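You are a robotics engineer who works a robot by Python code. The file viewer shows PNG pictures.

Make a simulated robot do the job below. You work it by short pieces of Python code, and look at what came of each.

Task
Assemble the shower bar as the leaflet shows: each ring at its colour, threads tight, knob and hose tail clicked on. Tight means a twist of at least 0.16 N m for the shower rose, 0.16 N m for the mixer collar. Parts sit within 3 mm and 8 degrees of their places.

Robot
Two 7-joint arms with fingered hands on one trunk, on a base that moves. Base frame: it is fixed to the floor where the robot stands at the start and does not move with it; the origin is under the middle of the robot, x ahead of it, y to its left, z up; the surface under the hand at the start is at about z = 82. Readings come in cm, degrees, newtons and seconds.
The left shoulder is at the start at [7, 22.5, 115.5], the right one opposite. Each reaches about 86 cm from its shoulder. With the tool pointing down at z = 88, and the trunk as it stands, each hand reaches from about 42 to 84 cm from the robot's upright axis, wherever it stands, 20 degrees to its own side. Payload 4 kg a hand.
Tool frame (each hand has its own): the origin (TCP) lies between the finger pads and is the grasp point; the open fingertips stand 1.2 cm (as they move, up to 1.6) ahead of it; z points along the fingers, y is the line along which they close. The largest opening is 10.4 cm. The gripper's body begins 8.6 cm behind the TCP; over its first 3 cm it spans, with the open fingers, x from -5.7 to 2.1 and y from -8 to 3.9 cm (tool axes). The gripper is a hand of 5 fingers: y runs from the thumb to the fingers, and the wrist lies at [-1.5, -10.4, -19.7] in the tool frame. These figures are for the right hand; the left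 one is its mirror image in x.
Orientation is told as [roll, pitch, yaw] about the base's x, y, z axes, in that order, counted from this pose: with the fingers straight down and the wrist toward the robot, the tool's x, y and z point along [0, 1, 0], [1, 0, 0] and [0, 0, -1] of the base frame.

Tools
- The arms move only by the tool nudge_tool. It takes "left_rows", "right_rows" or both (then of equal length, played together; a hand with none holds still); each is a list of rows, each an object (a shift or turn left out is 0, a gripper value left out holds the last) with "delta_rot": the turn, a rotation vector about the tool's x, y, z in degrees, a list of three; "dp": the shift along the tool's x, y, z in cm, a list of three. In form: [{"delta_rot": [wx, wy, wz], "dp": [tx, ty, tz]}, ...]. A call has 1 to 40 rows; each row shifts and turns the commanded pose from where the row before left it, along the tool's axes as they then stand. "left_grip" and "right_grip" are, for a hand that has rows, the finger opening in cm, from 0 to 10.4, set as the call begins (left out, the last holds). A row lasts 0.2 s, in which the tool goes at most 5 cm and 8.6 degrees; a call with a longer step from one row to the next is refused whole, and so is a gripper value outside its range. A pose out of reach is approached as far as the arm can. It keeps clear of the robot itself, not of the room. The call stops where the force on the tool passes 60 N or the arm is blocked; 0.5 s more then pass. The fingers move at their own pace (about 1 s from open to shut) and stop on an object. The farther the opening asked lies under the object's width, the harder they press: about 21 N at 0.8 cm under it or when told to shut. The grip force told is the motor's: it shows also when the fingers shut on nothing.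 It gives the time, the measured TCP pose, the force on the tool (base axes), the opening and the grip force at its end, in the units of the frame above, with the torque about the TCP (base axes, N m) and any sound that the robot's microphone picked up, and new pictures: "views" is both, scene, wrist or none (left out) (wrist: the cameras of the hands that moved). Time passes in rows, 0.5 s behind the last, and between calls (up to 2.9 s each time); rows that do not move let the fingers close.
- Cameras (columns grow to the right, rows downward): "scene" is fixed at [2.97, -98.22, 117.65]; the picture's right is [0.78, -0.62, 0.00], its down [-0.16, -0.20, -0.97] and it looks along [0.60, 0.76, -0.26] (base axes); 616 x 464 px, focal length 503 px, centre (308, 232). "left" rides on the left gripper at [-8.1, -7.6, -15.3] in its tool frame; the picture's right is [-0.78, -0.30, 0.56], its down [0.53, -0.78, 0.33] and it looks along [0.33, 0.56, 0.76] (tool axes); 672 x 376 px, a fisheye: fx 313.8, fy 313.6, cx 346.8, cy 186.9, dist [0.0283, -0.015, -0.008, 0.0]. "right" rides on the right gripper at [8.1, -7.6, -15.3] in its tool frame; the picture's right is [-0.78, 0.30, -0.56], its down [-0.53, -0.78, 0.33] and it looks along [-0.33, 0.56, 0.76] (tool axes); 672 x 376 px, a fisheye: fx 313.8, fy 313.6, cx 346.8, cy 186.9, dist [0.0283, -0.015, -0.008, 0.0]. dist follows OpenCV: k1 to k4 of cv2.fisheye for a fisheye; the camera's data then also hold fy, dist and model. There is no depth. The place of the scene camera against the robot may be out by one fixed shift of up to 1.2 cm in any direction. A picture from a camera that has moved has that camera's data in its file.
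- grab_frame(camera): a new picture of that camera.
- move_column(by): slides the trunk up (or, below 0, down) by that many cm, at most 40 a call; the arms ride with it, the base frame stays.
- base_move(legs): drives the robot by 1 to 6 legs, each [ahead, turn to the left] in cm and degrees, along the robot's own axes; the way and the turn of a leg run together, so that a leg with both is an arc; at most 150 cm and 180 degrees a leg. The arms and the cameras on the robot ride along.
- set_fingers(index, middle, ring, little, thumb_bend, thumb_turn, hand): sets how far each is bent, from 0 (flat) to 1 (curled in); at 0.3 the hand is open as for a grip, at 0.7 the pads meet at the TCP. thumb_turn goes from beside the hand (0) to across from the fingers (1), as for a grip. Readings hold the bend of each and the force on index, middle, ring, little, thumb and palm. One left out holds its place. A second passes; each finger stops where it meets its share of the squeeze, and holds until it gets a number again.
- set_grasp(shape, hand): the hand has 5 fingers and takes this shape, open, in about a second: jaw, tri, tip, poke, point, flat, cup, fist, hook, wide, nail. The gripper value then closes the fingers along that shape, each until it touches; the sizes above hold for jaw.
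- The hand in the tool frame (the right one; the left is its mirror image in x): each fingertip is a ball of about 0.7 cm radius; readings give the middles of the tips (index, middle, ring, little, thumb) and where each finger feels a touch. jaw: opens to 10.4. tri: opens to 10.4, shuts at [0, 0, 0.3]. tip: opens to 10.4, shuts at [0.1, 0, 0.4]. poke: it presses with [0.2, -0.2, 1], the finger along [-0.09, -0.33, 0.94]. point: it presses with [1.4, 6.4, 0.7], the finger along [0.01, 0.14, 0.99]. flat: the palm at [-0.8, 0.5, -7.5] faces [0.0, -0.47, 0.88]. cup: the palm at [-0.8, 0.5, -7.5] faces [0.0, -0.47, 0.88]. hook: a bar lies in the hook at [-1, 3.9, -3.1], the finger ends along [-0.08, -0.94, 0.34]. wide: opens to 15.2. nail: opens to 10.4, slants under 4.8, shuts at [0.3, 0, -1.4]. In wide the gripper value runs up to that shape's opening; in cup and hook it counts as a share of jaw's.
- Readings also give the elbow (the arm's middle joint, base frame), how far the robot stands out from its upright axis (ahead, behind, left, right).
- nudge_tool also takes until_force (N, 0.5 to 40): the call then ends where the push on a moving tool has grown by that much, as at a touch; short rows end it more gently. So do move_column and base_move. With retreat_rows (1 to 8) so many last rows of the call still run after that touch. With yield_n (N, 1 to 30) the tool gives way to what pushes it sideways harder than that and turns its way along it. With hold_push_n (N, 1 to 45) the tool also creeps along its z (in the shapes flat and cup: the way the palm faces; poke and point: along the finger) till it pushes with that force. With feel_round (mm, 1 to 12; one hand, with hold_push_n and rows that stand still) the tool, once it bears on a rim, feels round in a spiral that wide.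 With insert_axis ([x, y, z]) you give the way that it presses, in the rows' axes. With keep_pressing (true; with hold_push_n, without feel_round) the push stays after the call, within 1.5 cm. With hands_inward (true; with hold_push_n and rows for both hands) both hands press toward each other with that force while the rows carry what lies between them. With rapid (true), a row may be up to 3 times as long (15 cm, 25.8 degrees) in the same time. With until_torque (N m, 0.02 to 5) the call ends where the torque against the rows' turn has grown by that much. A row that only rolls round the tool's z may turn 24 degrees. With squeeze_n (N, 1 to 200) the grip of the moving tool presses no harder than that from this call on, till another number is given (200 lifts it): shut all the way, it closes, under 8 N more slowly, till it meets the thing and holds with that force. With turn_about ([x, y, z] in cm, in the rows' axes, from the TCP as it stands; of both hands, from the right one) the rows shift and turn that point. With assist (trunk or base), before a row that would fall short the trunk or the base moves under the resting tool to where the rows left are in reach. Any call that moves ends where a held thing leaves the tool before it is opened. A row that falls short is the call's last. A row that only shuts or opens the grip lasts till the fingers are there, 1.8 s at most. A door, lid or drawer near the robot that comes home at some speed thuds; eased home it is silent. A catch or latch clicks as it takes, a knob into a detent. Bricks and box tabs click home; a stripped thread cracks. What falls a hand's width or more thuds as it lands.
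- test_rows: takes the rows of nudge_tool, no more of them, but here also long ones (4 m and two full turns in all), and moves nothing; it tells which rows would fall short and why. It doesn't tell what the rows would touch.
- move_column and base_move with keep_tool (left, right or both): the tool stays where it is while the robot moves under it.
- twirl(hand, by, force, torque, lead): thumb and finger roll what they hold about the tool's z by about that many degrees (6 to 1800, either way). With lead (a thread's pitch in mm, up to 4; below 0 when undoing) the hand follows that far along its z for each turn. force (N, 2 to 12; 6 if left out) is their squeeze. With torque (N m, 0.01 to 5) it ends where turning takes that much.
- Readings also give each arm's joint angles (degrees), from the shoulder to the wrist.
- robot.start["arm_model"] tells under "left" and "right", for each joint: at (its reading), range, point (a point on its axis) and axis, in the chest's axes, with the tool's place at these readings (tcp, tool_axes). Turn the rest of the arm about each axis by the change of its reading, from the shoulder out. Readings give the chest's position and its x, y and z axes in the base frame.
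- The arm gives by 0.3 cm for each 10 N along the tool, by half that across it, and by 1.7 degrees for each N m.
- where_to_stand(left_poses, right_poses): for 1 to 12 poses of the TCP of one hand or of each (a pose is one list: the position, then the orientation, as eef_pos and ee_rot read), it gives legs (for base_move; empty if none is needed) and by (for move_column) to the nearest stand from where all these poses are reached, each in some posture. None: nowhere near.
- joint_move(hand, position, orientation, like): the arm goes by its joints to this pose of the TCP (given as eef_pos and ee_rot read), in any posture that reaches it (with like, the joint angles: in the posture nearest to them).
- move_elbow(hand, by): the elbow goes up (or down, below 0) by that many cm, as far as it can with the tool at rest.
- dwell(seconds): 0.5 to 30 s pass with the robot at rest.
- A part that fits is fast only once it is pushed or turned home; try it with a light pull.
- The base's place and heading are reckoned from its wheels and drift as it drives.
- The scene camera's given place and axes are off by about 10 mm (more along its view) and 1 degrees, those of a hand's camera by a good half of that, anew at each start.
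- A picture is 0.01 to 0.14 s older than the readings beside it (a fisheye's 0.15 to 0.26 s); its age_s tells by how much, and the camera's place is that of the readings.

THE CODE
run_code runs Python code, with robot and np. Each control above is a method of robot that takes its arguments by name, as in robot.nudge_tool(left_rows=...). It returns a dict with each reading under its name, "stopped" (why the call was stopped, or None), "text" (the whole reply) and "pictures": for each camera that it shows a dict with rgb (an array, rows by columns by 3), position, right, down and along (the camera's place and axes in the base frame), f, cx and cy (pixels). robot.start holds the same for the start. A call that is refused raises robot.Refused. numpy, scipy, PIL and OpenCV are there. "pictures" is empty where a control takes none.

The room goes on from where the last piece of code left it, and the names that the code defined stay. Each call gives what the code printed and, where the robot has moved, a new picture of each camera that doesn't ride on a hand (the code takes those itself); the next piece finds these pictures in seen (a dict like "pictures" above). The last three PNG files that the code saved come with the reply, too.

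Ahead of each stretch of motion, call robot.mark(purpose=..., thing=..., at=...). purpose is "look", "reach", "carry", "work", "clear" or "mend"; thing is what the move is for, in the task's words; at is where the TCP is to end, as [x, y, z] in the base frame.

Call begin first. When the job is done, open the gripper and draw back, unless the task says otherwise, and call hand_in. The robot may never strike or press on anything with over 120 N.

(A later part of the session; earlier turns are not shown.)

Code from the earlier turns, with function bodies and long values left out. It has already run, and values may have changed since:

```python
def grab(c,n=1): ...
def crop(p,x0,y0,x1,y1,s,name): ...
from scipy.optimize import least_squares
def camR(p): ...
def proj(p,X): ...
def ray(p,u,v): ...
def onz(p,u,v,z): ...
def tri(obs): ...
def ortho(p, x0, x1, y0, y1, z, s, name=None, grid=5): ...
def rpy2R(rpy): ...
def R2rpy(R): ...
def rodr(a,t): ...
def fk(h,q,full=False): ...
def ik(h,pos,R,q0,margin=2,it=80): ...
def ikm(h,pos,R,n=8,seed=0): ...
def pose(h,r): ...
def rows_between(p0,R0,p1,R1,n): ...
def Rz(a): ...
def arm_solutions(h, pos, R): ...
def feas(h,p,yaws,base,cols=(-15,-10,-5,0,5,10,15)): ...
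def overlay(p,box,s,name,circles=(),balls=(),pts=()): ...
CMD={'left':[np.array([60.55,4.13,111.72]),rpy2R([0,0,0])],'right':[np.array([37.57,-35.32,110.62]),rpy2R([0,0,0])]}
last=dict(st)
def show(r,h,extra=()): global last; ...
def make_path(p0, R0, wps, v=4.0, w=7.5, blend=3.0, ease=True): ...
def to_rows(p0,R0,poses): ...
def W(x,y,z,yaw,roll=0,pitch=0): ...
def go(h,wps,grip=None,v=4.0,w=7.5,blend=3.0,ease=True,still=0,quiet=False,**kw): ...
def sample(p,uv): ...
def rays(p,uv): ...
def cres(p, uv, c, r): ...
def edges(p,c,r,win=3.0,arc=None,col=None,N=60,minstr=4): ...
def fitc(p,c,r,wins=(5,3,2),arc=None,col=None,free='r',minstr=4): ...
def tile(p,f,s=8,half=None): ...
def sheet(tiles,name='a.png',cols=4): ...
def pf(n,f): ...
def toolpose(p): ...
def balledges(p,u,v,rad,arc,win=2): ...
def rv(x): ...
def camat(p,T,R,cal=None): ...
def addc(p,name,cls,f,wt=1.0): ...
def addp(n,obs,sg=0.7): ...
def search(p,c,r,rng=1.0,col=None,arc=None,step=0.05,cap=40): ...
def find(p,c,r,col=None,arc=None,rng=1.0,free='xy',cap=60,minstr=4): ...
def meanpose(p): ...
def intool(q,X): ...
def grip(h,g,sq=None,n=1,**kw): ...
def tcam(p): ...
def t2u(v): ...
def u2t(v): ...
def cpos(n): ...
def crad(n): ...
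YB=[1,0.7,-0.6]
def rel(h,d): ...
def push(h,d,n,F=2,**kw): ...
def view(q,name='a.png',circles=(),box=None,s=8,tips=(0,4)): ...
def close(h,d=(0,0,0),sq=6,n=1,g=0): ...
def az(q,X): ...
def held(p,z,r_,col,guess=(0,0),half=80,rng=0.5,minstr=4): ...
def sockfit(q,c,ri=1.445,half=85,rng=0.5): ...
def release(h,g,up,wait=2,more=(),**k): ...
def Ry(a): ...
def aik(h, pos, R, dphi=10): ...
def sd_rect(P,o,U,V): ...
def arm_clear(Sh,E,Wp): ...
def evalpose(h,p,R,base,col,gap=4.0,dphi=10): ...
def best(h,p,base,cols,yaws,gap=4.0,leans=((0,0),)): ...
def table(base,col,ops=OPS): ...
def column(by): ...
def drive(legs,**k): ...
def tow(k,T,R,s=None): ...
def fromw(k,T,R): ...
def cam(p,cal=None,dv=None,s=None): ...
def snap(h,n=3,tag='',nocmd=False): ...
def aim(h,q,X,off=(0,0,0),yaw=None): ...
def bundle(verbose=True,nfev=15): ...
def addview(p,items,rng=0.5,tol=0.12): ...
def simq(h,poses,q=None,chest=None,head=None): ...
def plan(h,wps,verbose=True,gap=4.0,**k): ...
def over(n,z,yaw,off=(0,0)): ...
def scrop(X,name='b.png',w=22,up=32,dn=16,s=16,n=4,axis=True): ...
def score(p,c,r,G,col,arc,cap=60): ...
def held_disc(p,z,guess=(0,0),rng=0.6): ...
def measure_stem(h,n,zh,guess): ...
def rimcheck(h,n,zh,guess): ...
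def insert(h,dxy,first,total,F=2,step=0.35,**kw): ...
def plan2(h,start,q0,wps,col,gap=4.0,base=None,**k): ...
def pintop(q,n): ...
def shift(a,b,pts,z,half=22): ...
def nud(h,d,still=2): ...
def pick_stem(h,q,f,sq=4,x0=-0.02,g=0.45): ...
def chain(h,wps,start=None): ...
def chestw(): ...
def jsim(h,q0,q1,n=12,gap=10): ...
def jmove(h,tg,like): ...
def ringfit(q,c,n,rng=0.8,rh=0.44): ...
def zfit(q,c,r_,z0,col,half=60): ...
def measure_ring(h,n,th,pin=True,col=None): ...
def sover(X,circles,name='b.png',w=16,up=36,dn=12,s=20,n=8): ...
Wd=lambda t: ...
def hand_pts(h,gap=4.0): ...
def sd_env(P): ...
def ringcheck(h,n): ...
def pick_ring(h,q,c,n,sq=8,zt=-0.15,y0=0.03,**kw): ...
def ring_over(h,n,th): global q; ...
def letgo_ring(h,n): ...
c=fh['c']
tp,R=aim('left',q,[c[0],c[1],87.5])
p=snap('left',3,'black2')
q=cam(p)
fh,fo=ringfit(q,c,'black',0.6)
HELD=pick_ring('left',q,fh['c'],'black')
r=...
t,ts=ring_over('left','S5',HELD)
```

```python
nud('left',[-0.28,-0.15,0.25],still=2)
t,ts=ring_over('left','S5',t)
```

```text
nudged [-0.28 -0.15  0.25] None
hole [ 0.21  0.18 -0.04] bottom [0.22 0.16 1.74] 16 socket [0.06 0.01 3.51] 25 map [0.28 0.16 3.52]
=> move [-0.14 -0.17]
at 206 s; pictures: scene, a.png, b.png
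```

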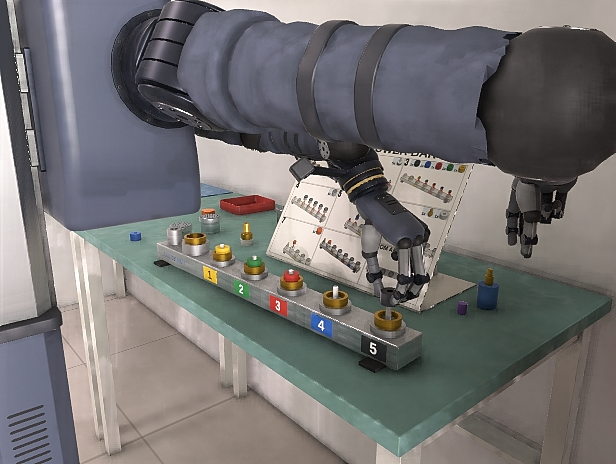

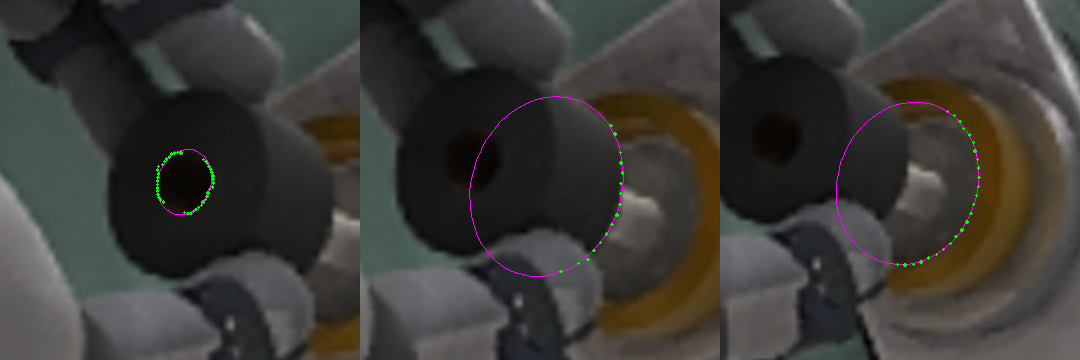

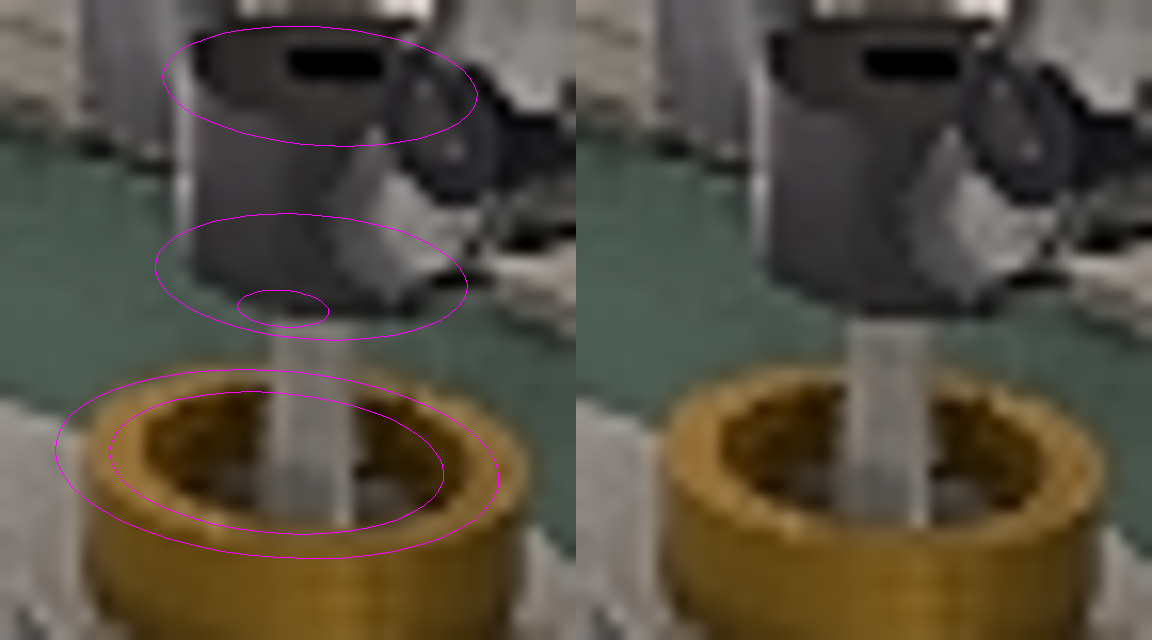

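```python
r=insert('left',[-0.12,-0.15],0.1,2.05,F=2,step=0.3)
p=snap('left',3,'in',True); view(cam(p),s=5,tips=()); c=cpos('S5'); sover(c,[(c+[0,0,1.0],1.34),(c,1.925)],up=24,dn=10,s=14,n=5)
```

```text
t 207.8 stopped: None | eef_pos=[50.8, -53.37, 89.46] ee_rot=[0.1, -0.2, -85.3] ft_force=[0.1, 0.1, 0.0] torque=[-0.01, 0.06, -0.01] finger_gap=2.0 grasp_force=8.0 finger forces=[3.5, 2.7, 0.0, 0.0, 6.1, 0.0] elbow=[55.96, -11.92, 108.61] joint angles=[68.2, -10.9, -92.3, 91.6, 56.5, -57.1, 20.1] touch=[[-0.53, 1.34, 0.44], [0.69, 1.26, 0.37], None, None, [-0.17, -1.16, 0.32]]
   > left joints allow a turn about the tool's z of: [50.0, -40.0]
went down 2.05 of 2.05
at 208 s; pictures: scene, a.png, b.png
```

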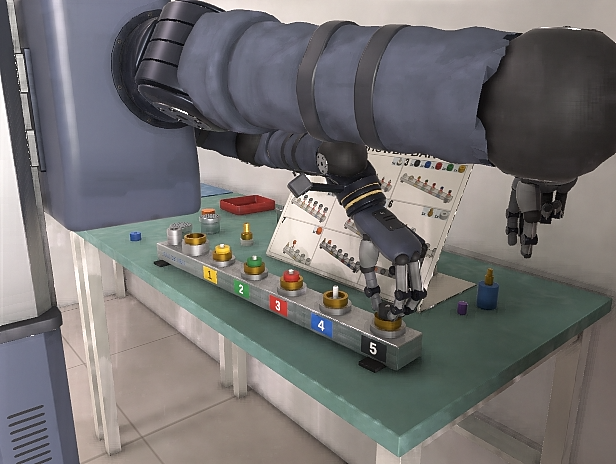

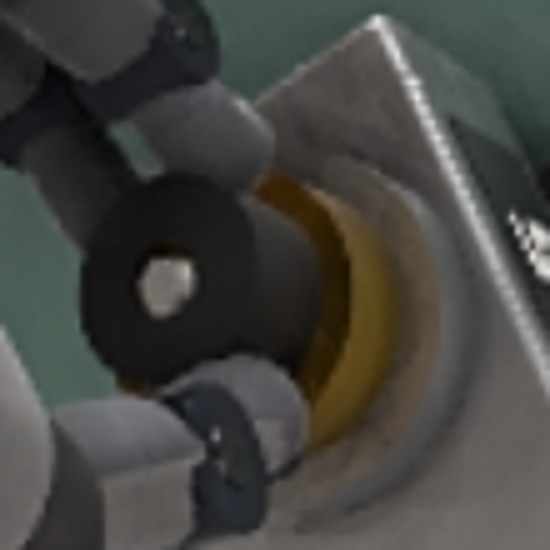

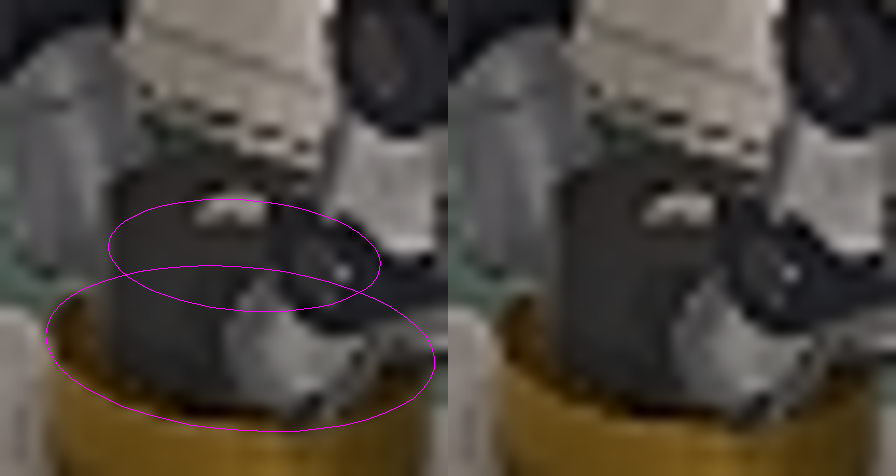

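```python
robot.mark(purpose='clear',thing='black ring',at=[51.05,-53.98,94.5])
letgo_ring('left','S5')
c=CMD['left'][0]
for yaw in (-30,-45,-60):
    print(yaw); plan('left',[(c+[0,0,5.5],CMD['left'][1]),W(55,-28,96,-80),W(56,-4,96,-60),W(50,16,93,yaw),over('blueT',90,yaw),over('blueT',87.5,yaw),over('blueT',83.5,yaw)])
```

```text
t 208.9 stopped: None | eef_pos=[50.89, -53.4, 89.65] ee_rot=[0.1, -0.2, -85.3] ft_force=[-0.8, -0.4, -0.5] torque=[0.02, 0.0, -0.01] finger_gap=3.73 grasp_force=0.0 finger forces=[0.0, 0.0, 0.0, 0.1, 0.0, 0.0] elbow=[56.11, -12.37, 108.52] joint angles=[68.3, -11.0, -92.2, 91.6, 56.6, -57.2, 20.1]
   > left joints allow a turn about the tool's z of: [50.0, -40.0]
-30
rows 25 err 0.00 arm clear 9.1@24 hand 9.0@13 pt11 margin j4 7 end q [  82.  121. -120.  109.  128.  -33.  -76.] elbow [ 11.  25. 122.] | every row is in reach
-45
rows 25 err 0.00 arm clear 9.1@24 hand 9.0@13 pt11 margin j4 7 end q [  78.  116. -117.  104.  136.  -42.  -93.] elbow [ 13.  26. 122.] | every row is in reach
-60
rows 25 err 0.00 arm clear 9.1@24 hand 9.0@13 pt11 margin j4 7 end q [  72.  111. -112.   99.  139.  -50. -106.] elbow [ 16.  27. 123.] | every row is in reach
at 209 s; pictures: scene, a.png, b.png
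```

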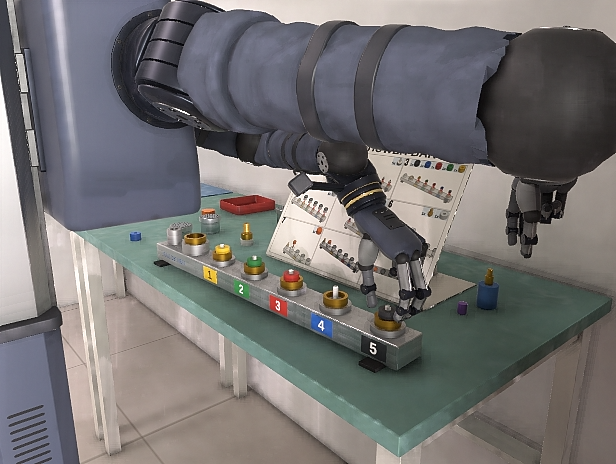

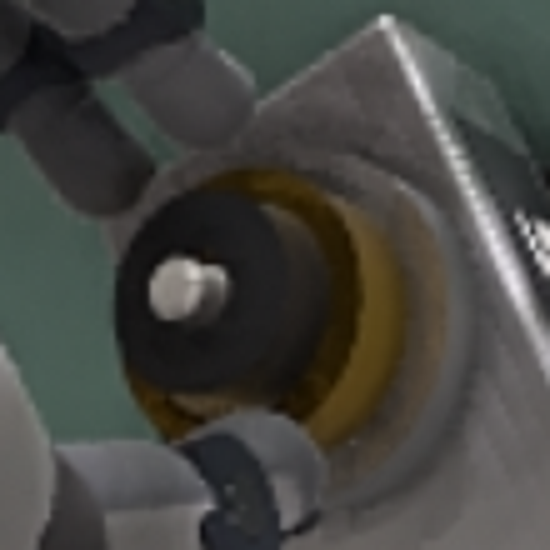

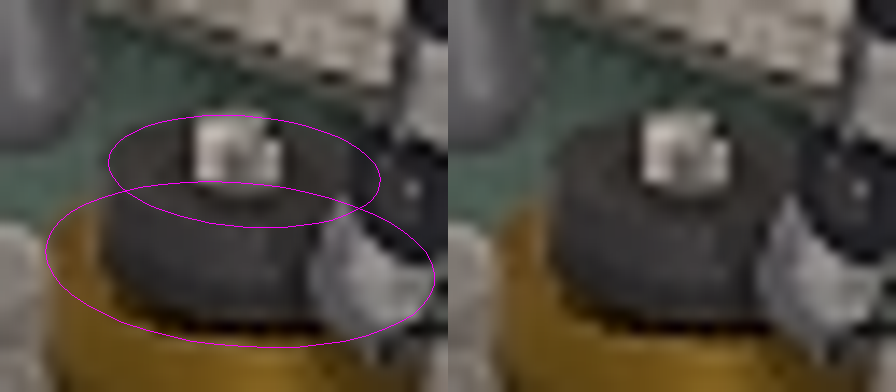

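```python
c=CMD['left'][0]
robot.mark(purpose='reach',thing='blue ring',at=[42.8,24.65,83.5])
r=go('left',[(c+[0,0,5.5],CMD['left'][1]),W(55,-28,96,-80),W(56,-4,96,-60),W(50,16,93,-45),over('blueT',90.5,-45),over('blueT',87.5,-45)],still=3)
p=snap('left',3,'blue2'); q=cam(p); fh,fo=ringfit(q,cpos('blueT'),'blue',0.8); print(fh['c'],fh['r'],fh['n'],fo['c'],fo['n'],intool(q,fh['c'])); view(q,'a.png',circles=[(fh['c'],0.455),(fo['c'],1.34)],box=(280,160,420,300),s=6,tips=(0,1,4))
crop(q,0,0,672,376,2,'b.png')
```

```text
t 214.4 stopped: None | eef_pos=[43.42, 24.66, 87.13] ee_rot=[0.0, 0.0, -45.3] ft_force=[0.5, -0.2, 0.2] torque=[0.05, 0.02, 0.01] finger_gap=3.94 grasp_force=0.0 finger forces=[0.0, 0.0, 0.0, 0.1, 0.1, 0.0] elbow=[12.01, 25.66, 123.62] joint angles=[75.0, 118.9, -108.7, 107.4, 133.2, -45.4, -87.2]
   > left joints allow a turn about the tool's z of: [140.0, -80.0]
[42.86 24.73 83.65] 0.4553558331752748 60 [42.84 24.73 83.65] 24 [ 0.11 -0.66  3.42]
at 214 s; pictures: scene, a.png, b.png
```

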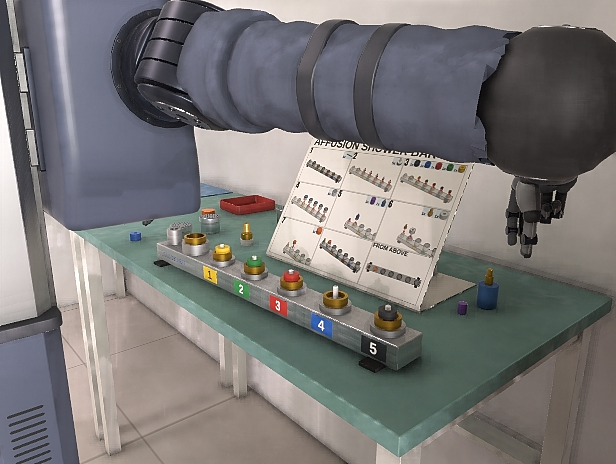

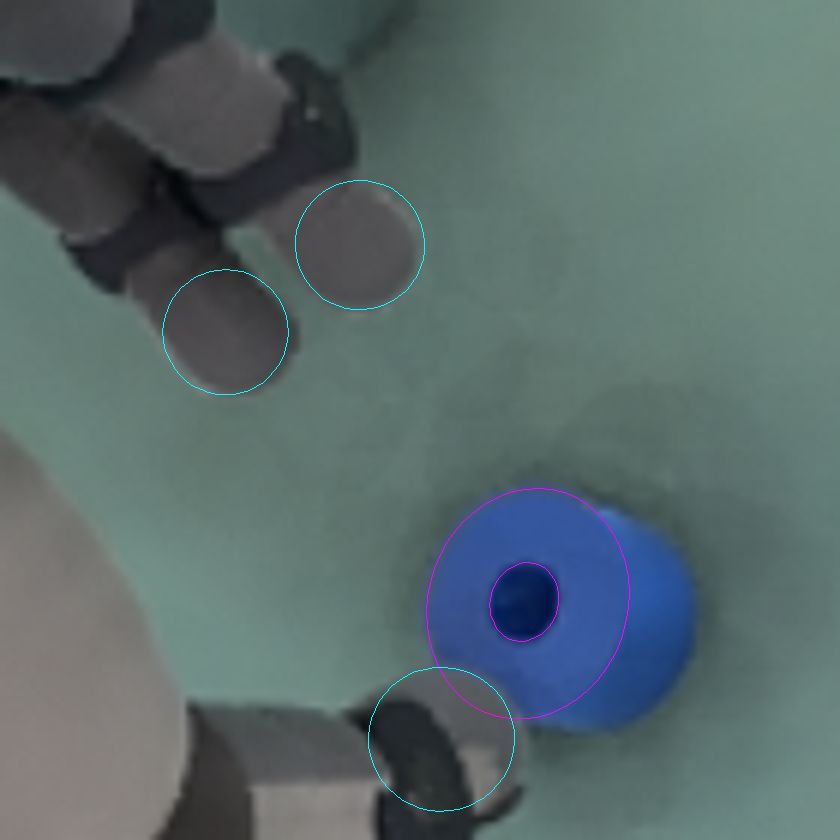

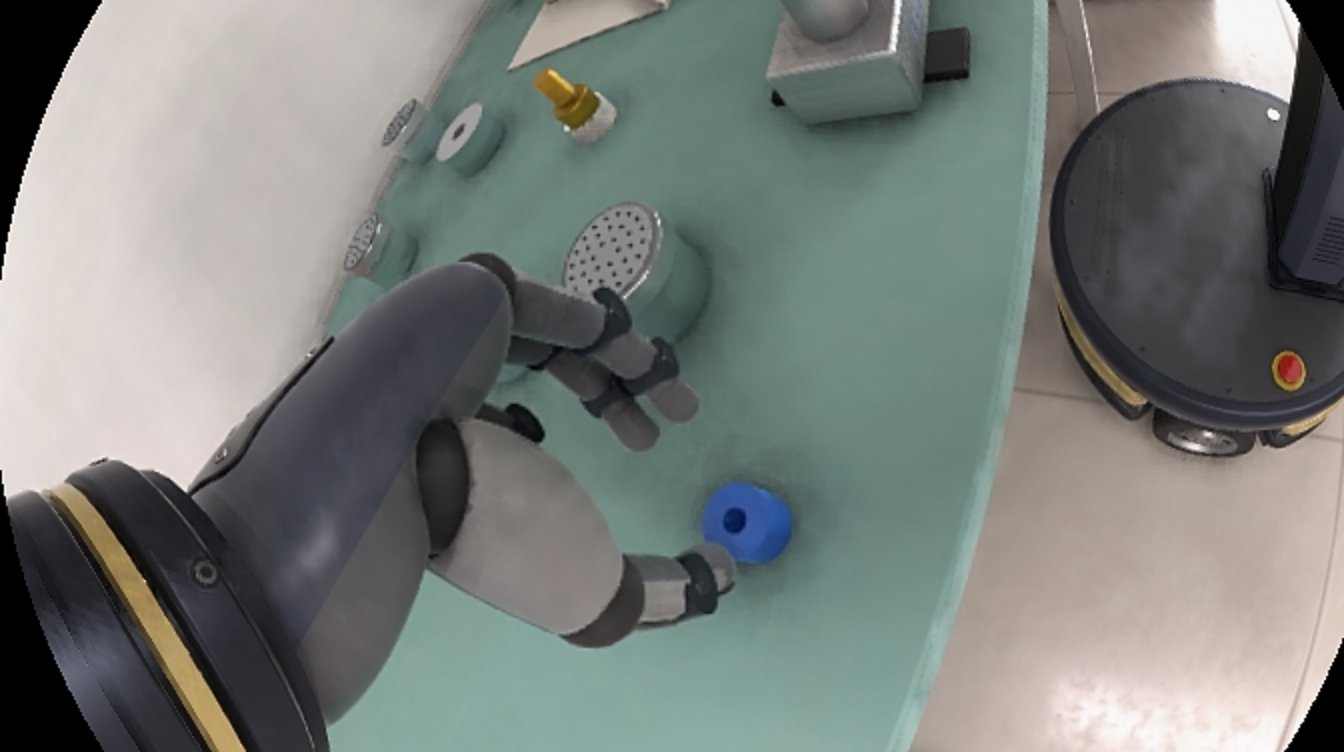

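```python
c=fh['c']; tp,R=aim('left',q,[c[0],c[1],85.4]); tp0=np.r_[c[:2],85.4]
print(tp,tp0)
r=go('left',[((tp+tp0)/2,R)],v=1.2,still=2)
p=snap('left',3,'blue3'); q=cam(p); fh,fo=ringfit(q,c,'blue',0.8); print(fh['c'],fh['r'],fh['n'],intool(q,fh['c']),q['T']-CMD['left'][0])
```

```text
[42.43 25.19 85.83] [42.86 24.73 85.4 ]
t 215.6 stopped: None | eef_pos=[43.19, 25.12, 85.38] ee_rot=[0.0, 0.0, -45.2] ft_force=[0.5, 0.1, 0.4] torque=[-0.01, -0.03, -0.04] finger_gap=3.94 grasp_force=0.1 finger forces=[0.0, 0.0, 0.0, 0.0, 0.1, 0.1] elbow=[12.64, 26.14, 123.04] joint angles=[76.5, 117.5, -112.7, 105.2, 134.4, -44.0, -90.3]
   > left joints allow a turn about the tool's z of: [140.0, -80.0]
[42.96 24.78 83.65] 0.4679662197005002 60 [ 0.09 -0.15  1.7 ] [ 0.36 -0.35 -0.27]
at 216 s; pictures: scene
```

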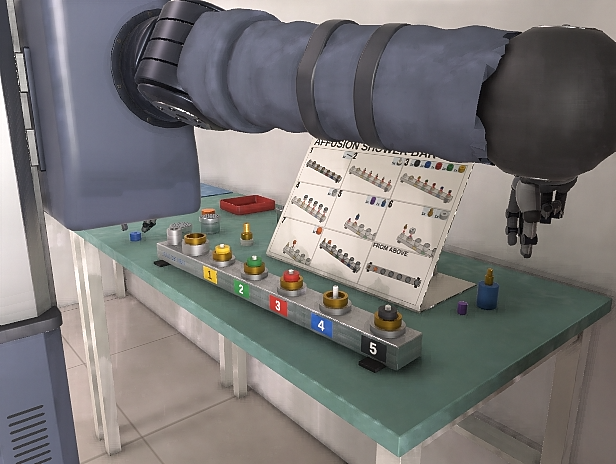

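```python
def close_ring(h,c,n,sq=8):
    global q
    p=snap(h,3,'pre',True); q=cam(p); fh,fo=ringfit(q,c,n,0.5); t=intool(q,fh['c']); print('ring',t,intool(q,fo['c']),fh['n'],fh['r'])
    if fh['n']<30 or np.abs(t[:2]).max()>0.35 or abs(fh['r']-0.45)>0.07 or abs(t[2])>0.3:
        view(q,circles=[(fh['c'],0.455),(fo['c'],1.34)],tips=(0,1,4)); raise RuntimeError('not centred')
    r=robot.nudge_tool(**{h+'_rows':[{'dp':[0,0,0]}]*6,h+'_grip':1.5},squeeze_n=sq); show(r,h,['fingertips','touch'])
    p=snap(h,3,'grip'); u=tcam(p); fh=find(u,t2u([0,0,t[2]]),0.455,[-1,-1,-1],rng=0.5,minstr=1.5); th=u2t(fh['c']); print('held',th,fh['n'])
    q=cam(p); view(q,circles=[(q['T']+q['R']@th,0.455),(q['T']+q['R']@th,1.34),(q['T']+q['R']@(th+[0,0,1.78]),1.34)],s=6,tips=(0,1,4)); return th
r=go('left',[rel('left',[0.05,-0.08,1.8])],v=1.0,still=2)
HELD=close_ring('left',fh['c'],'blue')
print(q['T']-CMD['left'][0])
plan('left',[(CMD['left'][0]+[0,0,8],CMD['left'][1]),W(50,16,95,-48),W(56,-4,96,-60),W(54,-26,96,-80),over('S4',94,-85,HELD[:2]),over('S4',91.7,-85,HELD[:2])],gap=3)
```

```text
t 216.6 stopped: None | eef_pos=[43.19, 25.37, 83.68] ee_rot=[0.0, 0.0, -45.2] ft_force=[-0.3, -0.2, 0.1] torque=[0.02, -0.02, -0.01] finger_gap=3.94 grasp_force=0.1 finger forces=[0.0, 0.0, 0.1, 0.0, 0.0, 0.0] elbow=[13.47, 26.53, 122.66] joint angles=[78.1, 115.8, -116.4, 103.2, 135.8, -42.6, -92.8]
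   > left joints allow a turn about the tool's z of: [140.0, -80.0]
ring [-0.16 -0.02 -0.05] [-0.17 -0.02 -0.05] 60 0.46090329167789185
t 218.5 stopped: None | eef_pos=[43.18, 25.36, 83.68] ee_rot=[0.0, 0.0, -45.2] ft_force=[-0.2, -0.2, 0.2] torque=[0.02, 0.01, 0.02] finger_gap=2.14 grasp_force=7.4 finger forces=[3.8, 3.4, 0.0, 0.0, 7.0, 0.1] elbow=[13.47, 26.53, 122.66] joint angles=[78.0, 115.8, -116.4, 103.2, 135.7, -42.6, -92.8] fingertips=[[-0.8, 1.6, 0.36], [0.9, 1.59, 0.38], [2.53, -0.67, -6.38], [3.67, -0.66, -6.97], [0.03, -1.75, 0.22]] touch=[[-0.61, 1.27, 0.43], [0.5, 1.27, 0.4], None, None, [0.07, -1.18, 0.28]]
   > left joints allow a turn about the tool's z of: [140.0, -80.0]
held [-0.05  0.06 -0.05] 60
[ 0.39 -0.17 -0.22]
rows 22 err 0.00 arm clear 11.6@0 hand 9.0@10 pt11 margin j4 7 end q [ 65.   5. -86. 112.  55. -65.  20.] elbow [ 56.  -3. 107.] | every row is in reach
at 219 s; pictures: scene, a.png
```

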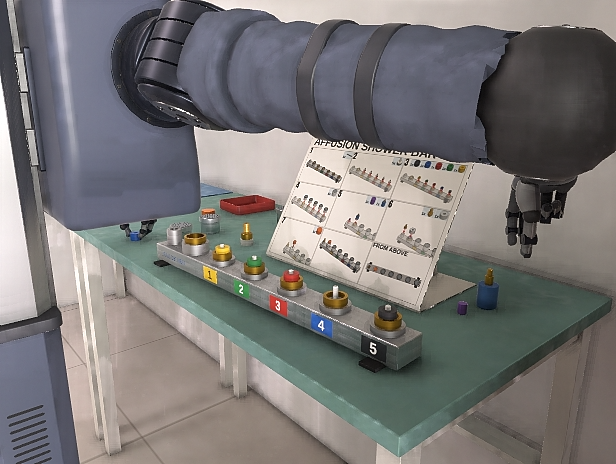

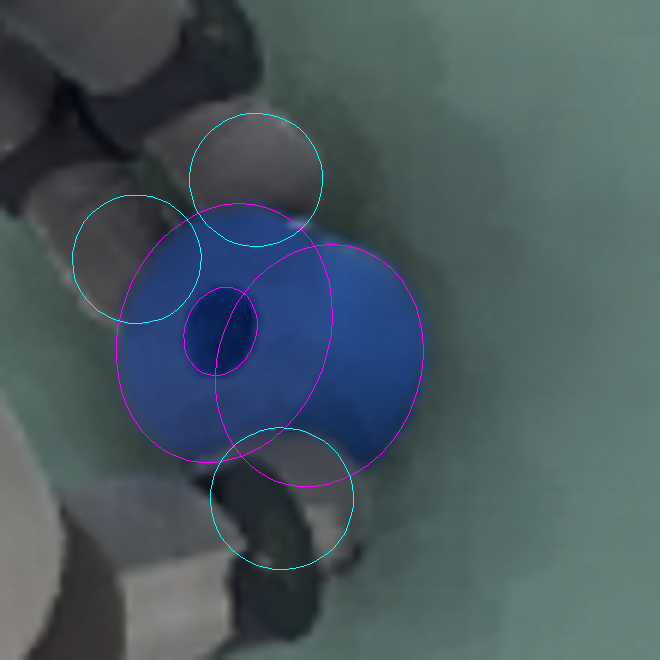

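```python
robot.mark(purpose='carry',thing='blue ring',at=[49.92,-44.05,89.4])
r=go('left',[(CMD['left'][0]+[0,0,8],CMD['left'][1]),W(50,16,95,-48),W(56,-4,96,-60),W(54,-26,96,-80),over('S4',94.5,-85,HELD[:2]+[0.2,0.1]),over('S4',91.7,-85,HELD[:2]+[0.2,0.1])],still=3)
t,ts=ring_over('left','S4',HELD); print(q['T']-CMD['left'][0])
```

```text
t 224.2 stopped: None | eef_pos=[50.31, -43.76, 91.72] ee_rot=[0.1, -0.2, -85.1] ft_force=[-0.6, 0.5, 0.3] torque=[-0.02, 0.0, 0.01] finger_gap=1.83 grasp_force=5.1 finger forces=[1.9, 3.1, 0.0, 0.0, 4.4, 0.1] elbow=[56.78, -2.81, 107.82] joint angles=[67.1, 5.1, -88.1, 112.3, 55.2, -63.4, 22.0]
   > left joints allow a turn about the tool's z of: [110.0, -90.0]
hole [-0.1   0.01 -0.05] bottom [-0.07  0.05  1.73] 16 socket [-0.12 -0.2   3.75] 22 map [-0.21 -0.2   3.75]
=> move [-0.03 -0.21]
[ 0.38 -0.32 -0.01]
at 224 s; pictures: scene, a.png, b.png
```

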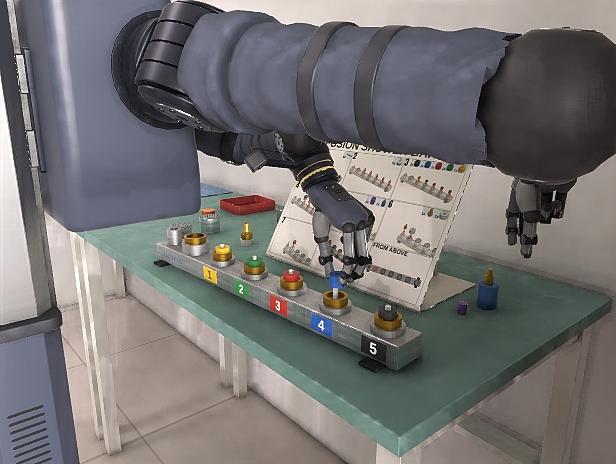

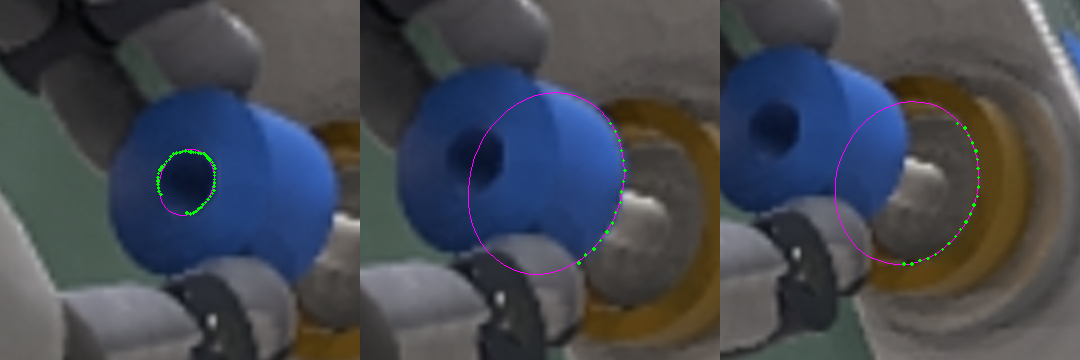

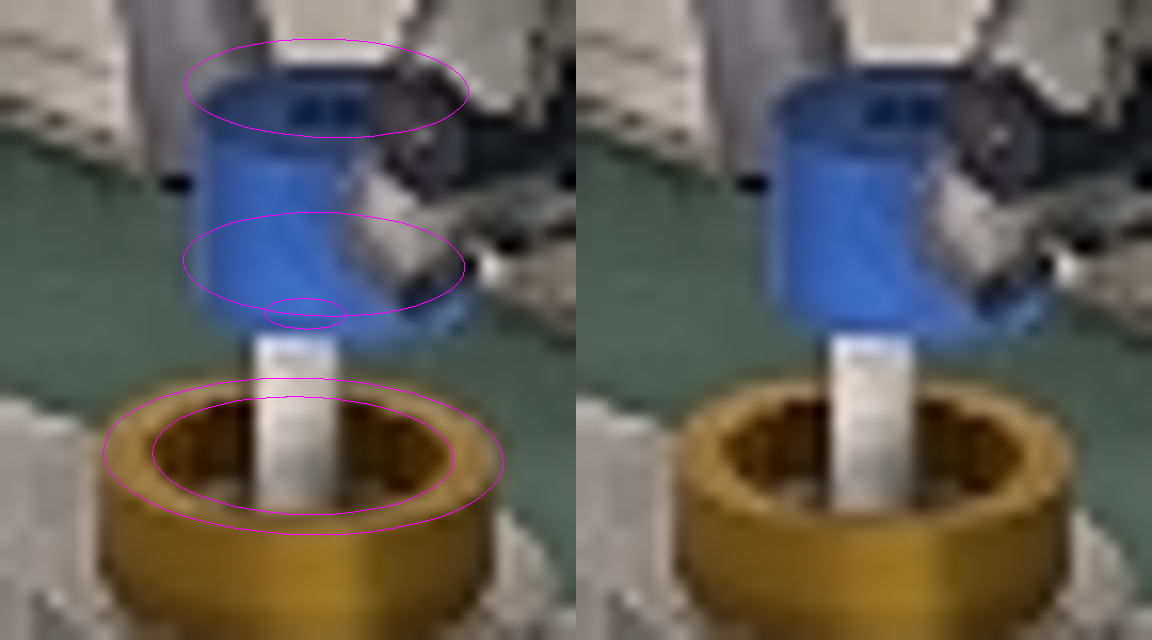

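```python
nud('left',[-0.12,-0.27,0.0],still=2)
t,ts=ring_over('left','S4',[0.03,0.13,0.2]); print(last['left_finger_gap'],last['left_finger forces'])
```

```text
nudged [-0.12 -0.27  0.  ] None
hole [0.03 0.17 0.2 ] bottom [0.01 0.15 1.98] 17 socket [0.01 0.04 3.79] 24 map [-0.08  0.1   3.79]
=> move [-0.02 -0.13]
1.99 [2.0, 2.7, 0.1, 0.1, 4.7, 0.1]
at 225 s; pictures: scene, a.png, b.png
```

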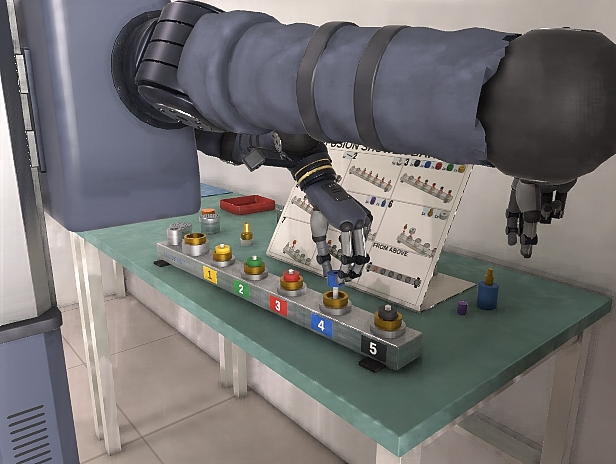

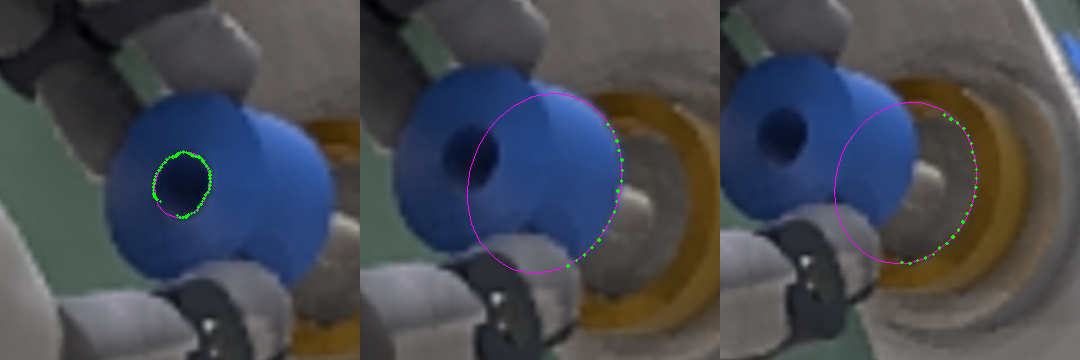

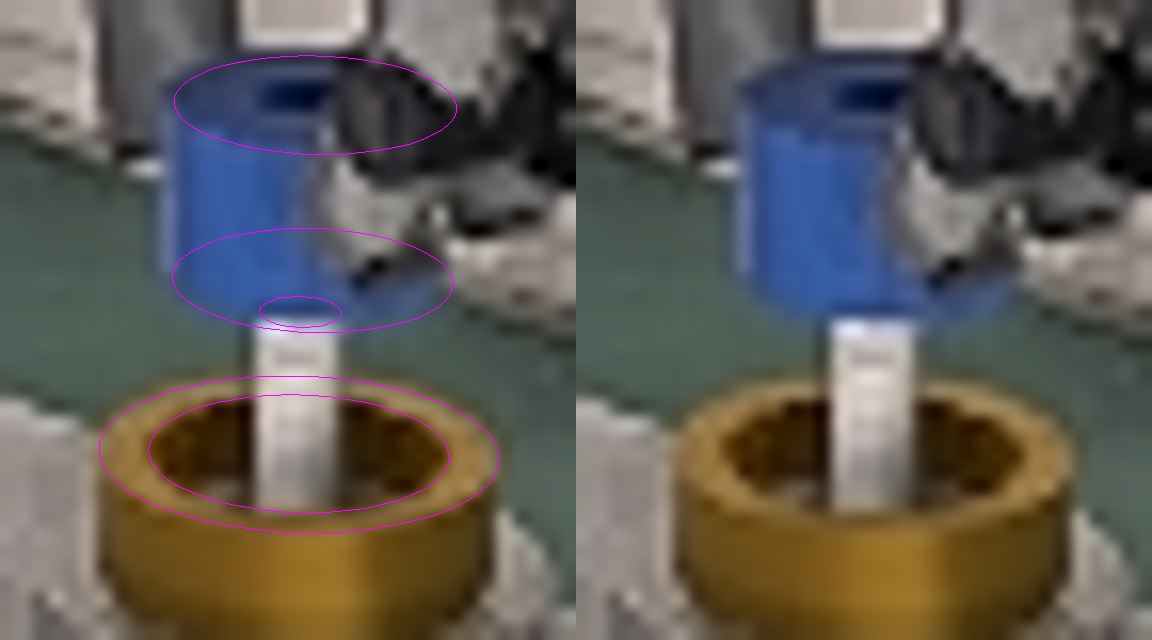

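```python
r=insert('left',[-0.0,-0.07],0.15,2.3,F=2,step=0.3)
p=snap('left',3,'in',True); view(cam(p),s=5,tips=()); c=cpos('S4'); sover(c,[(c+[0,0,1.0],1.34),(c,1.925)],up=24,dn=10,s=14,n=5)
```

```text
t 227.6 stopped: stopped in row 10 (left hand): the force on the tool changed by as much as was asked; the commanded pose now lies on the row's line, as far along as the tool got | eef_pos=[49.97, -43.47, 89.83] ee_rot=[0.1, -0.2, -85.1] ft_force=[0.3, 1.0, 1.2] torque=[0.0, 0.0, 0.0] finger_gap=2.05 grasp_force=6.4 finger forces=[2.5, 3.4, 0.0, 0.0, 5.6, 0.1] elbow=[56.32, -2.59, 106.54] joint angles=[65.2, 6.0, -89.7, 111.9, 53.0, -61.9, 21.4] touch=[[-0.67, 1.3, 0.36], [0.43, 1.23, 0.44], None, None, [-0.02, -1.19, 0.27]]
   > left joints allow a turn about the tool's z of: [110.0, -90.0]
went down 1.91 of 2.3
at 228 s; pictures: scene, a.png, b.png
```

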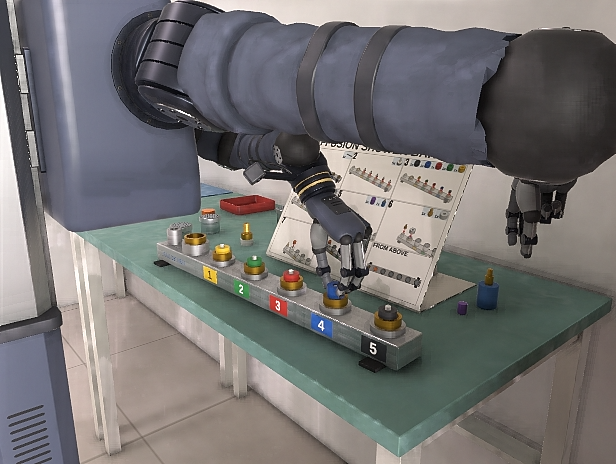

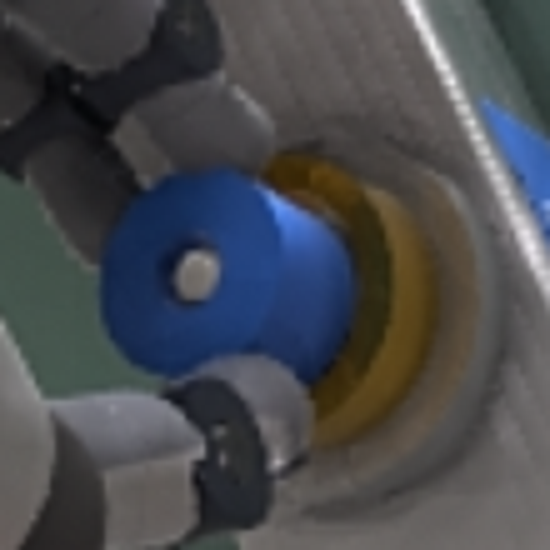

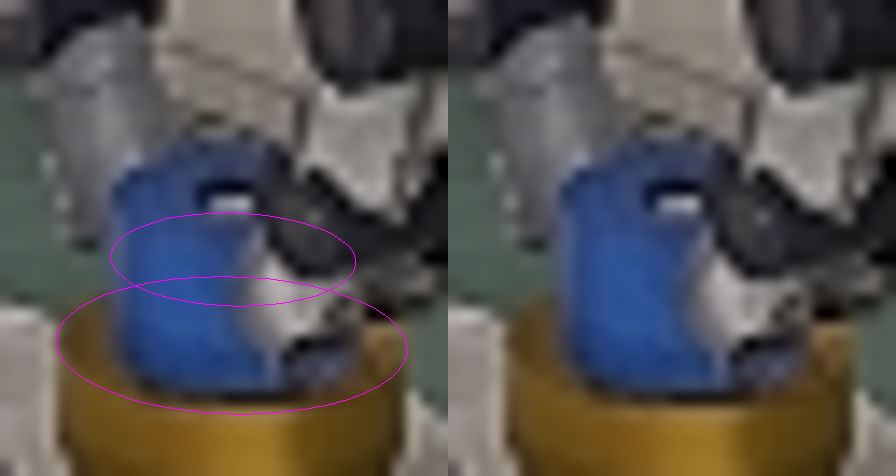

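```python
p=snap('left',6,'in',True); q=cam(p); u=tcam(p)
a=az(u,t2u([0,0,0]))
for z in (-0.05,0.1):
    ft=find(u,t2u([0,0.1,z]),1.34,None,arc=(a+100,a+260),rng=0.4,minstr=2); print('top',u2t(ft['c']),ft['n'],ft['rms'])
    fb=find(u,t2u([0,0.1,z+1.78]),1.34,[-1,-0.3,1],arc=(a-50,a+65),rng=0.4,minstr=2); print('bot',u2t(fb['c']),fb['n'],fb['rms'])
fo=find(q,cpos('S4'),1.925,YB,arc=(az(q,cpos('S4'))-60,az(q,cpos('S4'))+90),rng=0.4,minstr=1.5); print('sock outer',intool(q,fo['c']),fo['n'],'map',intool(q,cpos('S4')))
fo2=find(q,cpos('S4')-[0,0,1.35],1.925,YB,arc=(az(q,cpos('S4'))-60,az(q,cpos('S4'))+60),rng=0.4,minstr=1.5); print('sock foot',intool(q,fo2['c']),fo2['n'])
fp=find(q,cpos('S4')+[0,0,1.45],0.37,[1,0.5,-0.3],rng=0.4); print('pin',intool(q,fp['c']),fp['n'])
view(q,'a.png',circles=[(Wd(u2t(ft['c'])),1.34),(Wd(u2t(fb['c'])),1.34),(fo['c'],1.925),(fo['c'],1.445),(fo2['c'],1.925),(fp['c'],0.37)],box=(310,205,400,285),s=10,tips=())
view(q,'b.png',box=(310,205,400,285),s=10,tips=())
```

```text
top [-0.11  0.05 -0.05] 23 0.3221773526277469
bot [-0.09  0.03  1.73] 17 0.1858288418096104
top [-0.01  0.15  0.1 ] 23 0.2826079847266081
bot [-0.02  0.1   1.88] 18 0.2107900643257157
sock outer [-0.41 -0.14  1.85] 20 map [0.01 0.18 1.85]
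sock foot [0.11 0.38 3.2 ] 18
pin [-0.03  0.26  0.4 ] 34
at 228 s; pictures: a.png, b.png
```

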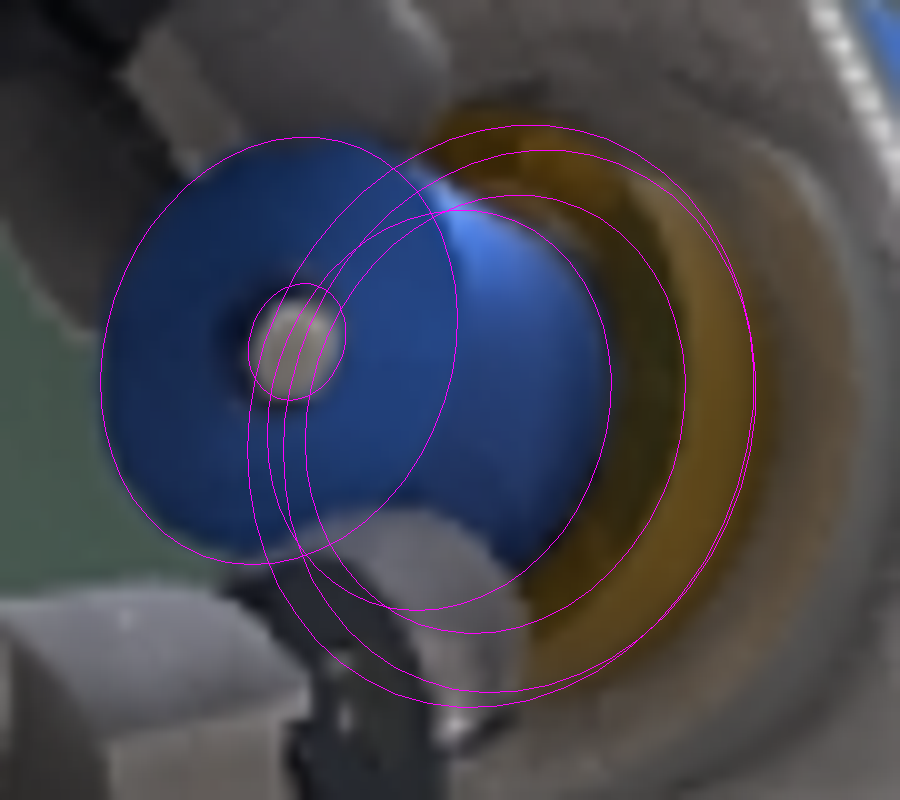

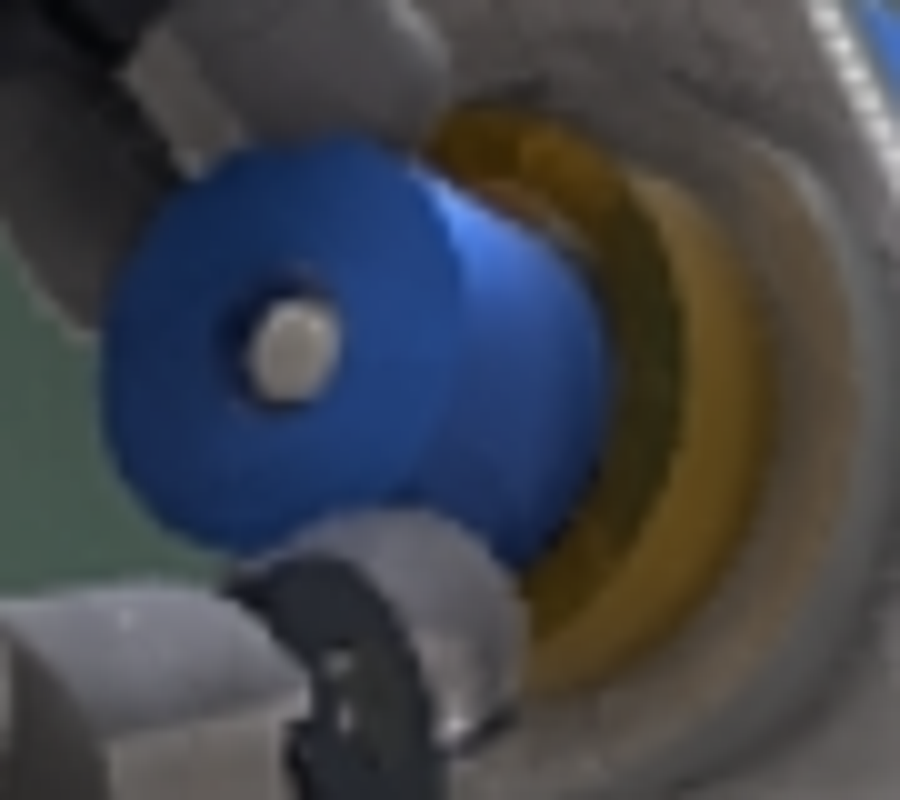

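```python
a0=az(q,cpos('S4'))
uv=np.array([(440,125),(480,103),(530,108),(580,135),(630,180),(668,250),(685,330),(683,420),(655,510),(610,585),(560,630),(530,645)])/10-0.5+[310,205]
s=least_squares(lambda x:cres(q,uv,[x[0],x[1],87.94],1.925),cpos('S4')[:2]); cs=np.r_[s.x,87.94]; print(intool(q,cs),s.fun.round(2))
fo=fitc(q,cs,1.925,wins=(1.5,1.2),arc=(a0-50,a0+50),col=[-1,-1,-.3],free='xy',minstr=1.5); print(intool(q,fo['c']),fo['n'])
view(q,'a.png',circles=[(cs,1.925),(cs,1.445),(Wd(u2t(fb['c'])),1.34)],box=(310,205,400,285),s=10,tips=())
r=robot.dwell(seconds=0.5); show(r,'left',['mean force'])
```

```text
[-0.07  0.21  1.85] [-1.46  0.46  0.71  0.24  0.1  -0.19 -0.35 -0.13 -0.02  0.27  0.08 -0.35]
[-0.04  0.2   1.85] 15
t 228.1 stopped: None | eef_pos=[49.92, -43.44, 89.83] ee_rot=[0.1, -0.2, -85.1] ft_force=[-0.7, 1.2, 0.3] torque=[0.01, 0.03, -0.03] finger_gap=2.05 grasp_force=5.5 finger forces=[2.4, 3.2, 0.0, 0.1, 5.0, 0.0] elbow=[56.44, -2.14, 106.18] joint angles=[65.1, 6.1, -89.7, 112.1, 52.9, -61.9, 21.6] mean force=[0.01, 0.0, 0.83]
at 228 s; pictures: scene, a.png
```

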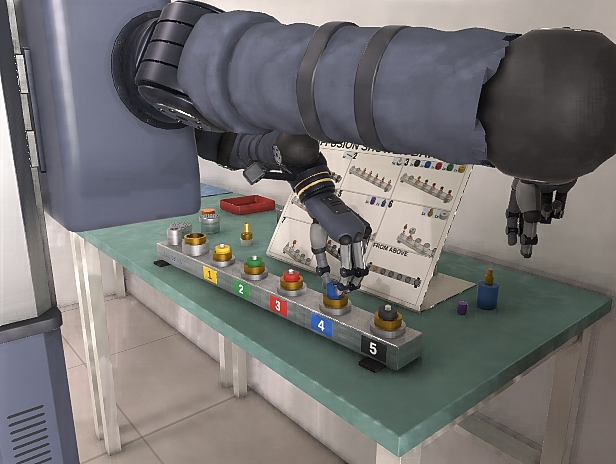

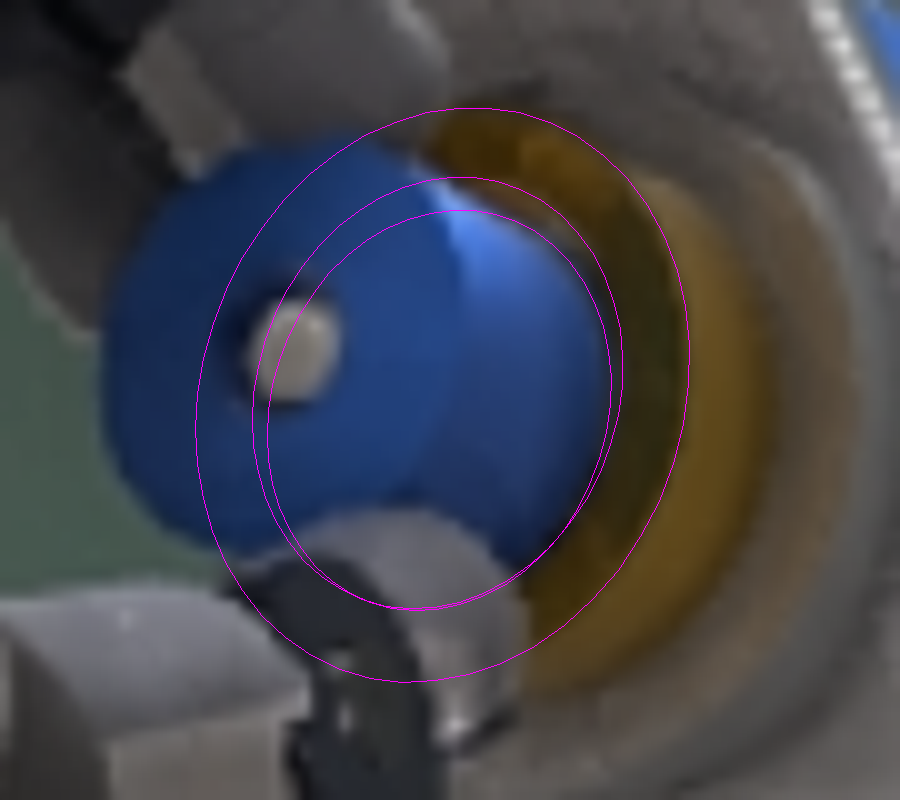

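```python
r=robot.nudge_tool(left_rows=[{'dp':[-0.03,0.11,-0.03]},{'dp':[0,0,0]},{'dp':[0,0,0.15]},{'dp':[0,0,0.15]},{'dp':[0,0,0.12]}],until_force=2); show(r,'left')
CMD['left'][0]=CMD['left'][0]+CMD['left'][1]@[-0.03,0.11,89.83-r['left_eef_pos'][2]]
p=snap('left',3,'in',True); view(cam(p),s=6,tips=()); c=cpos('S4'); sover(c,[(c+[0,0,1.0],1.34),(c,1.925)],up=24,dn=10,s=14,n=5)
```

```text
t 229.4 stopped: None | eef_pos=[49.96, -43.4, 89.44] ee_rot=[0.1, -0.2, -85.1] ft_force=[0.0, 0.1, -0.1] torque=[0.01, -0.01, -0.03] finger_gap=2.05 grasp_force=5.4 finger forces=[2.4, 3.2, 0.0, 0.1, 4.8, 0.0] elbow=[56.18, -2.37, 106.47] joint angles=[64.8, 6.0, -90.0, 111.9, 52.5, -61.7, 21.6]
   > left joints allow a turn about the tool's z of: [110.0, -90.0]
at 230 s; pictures: scene, a.png, b.png
```

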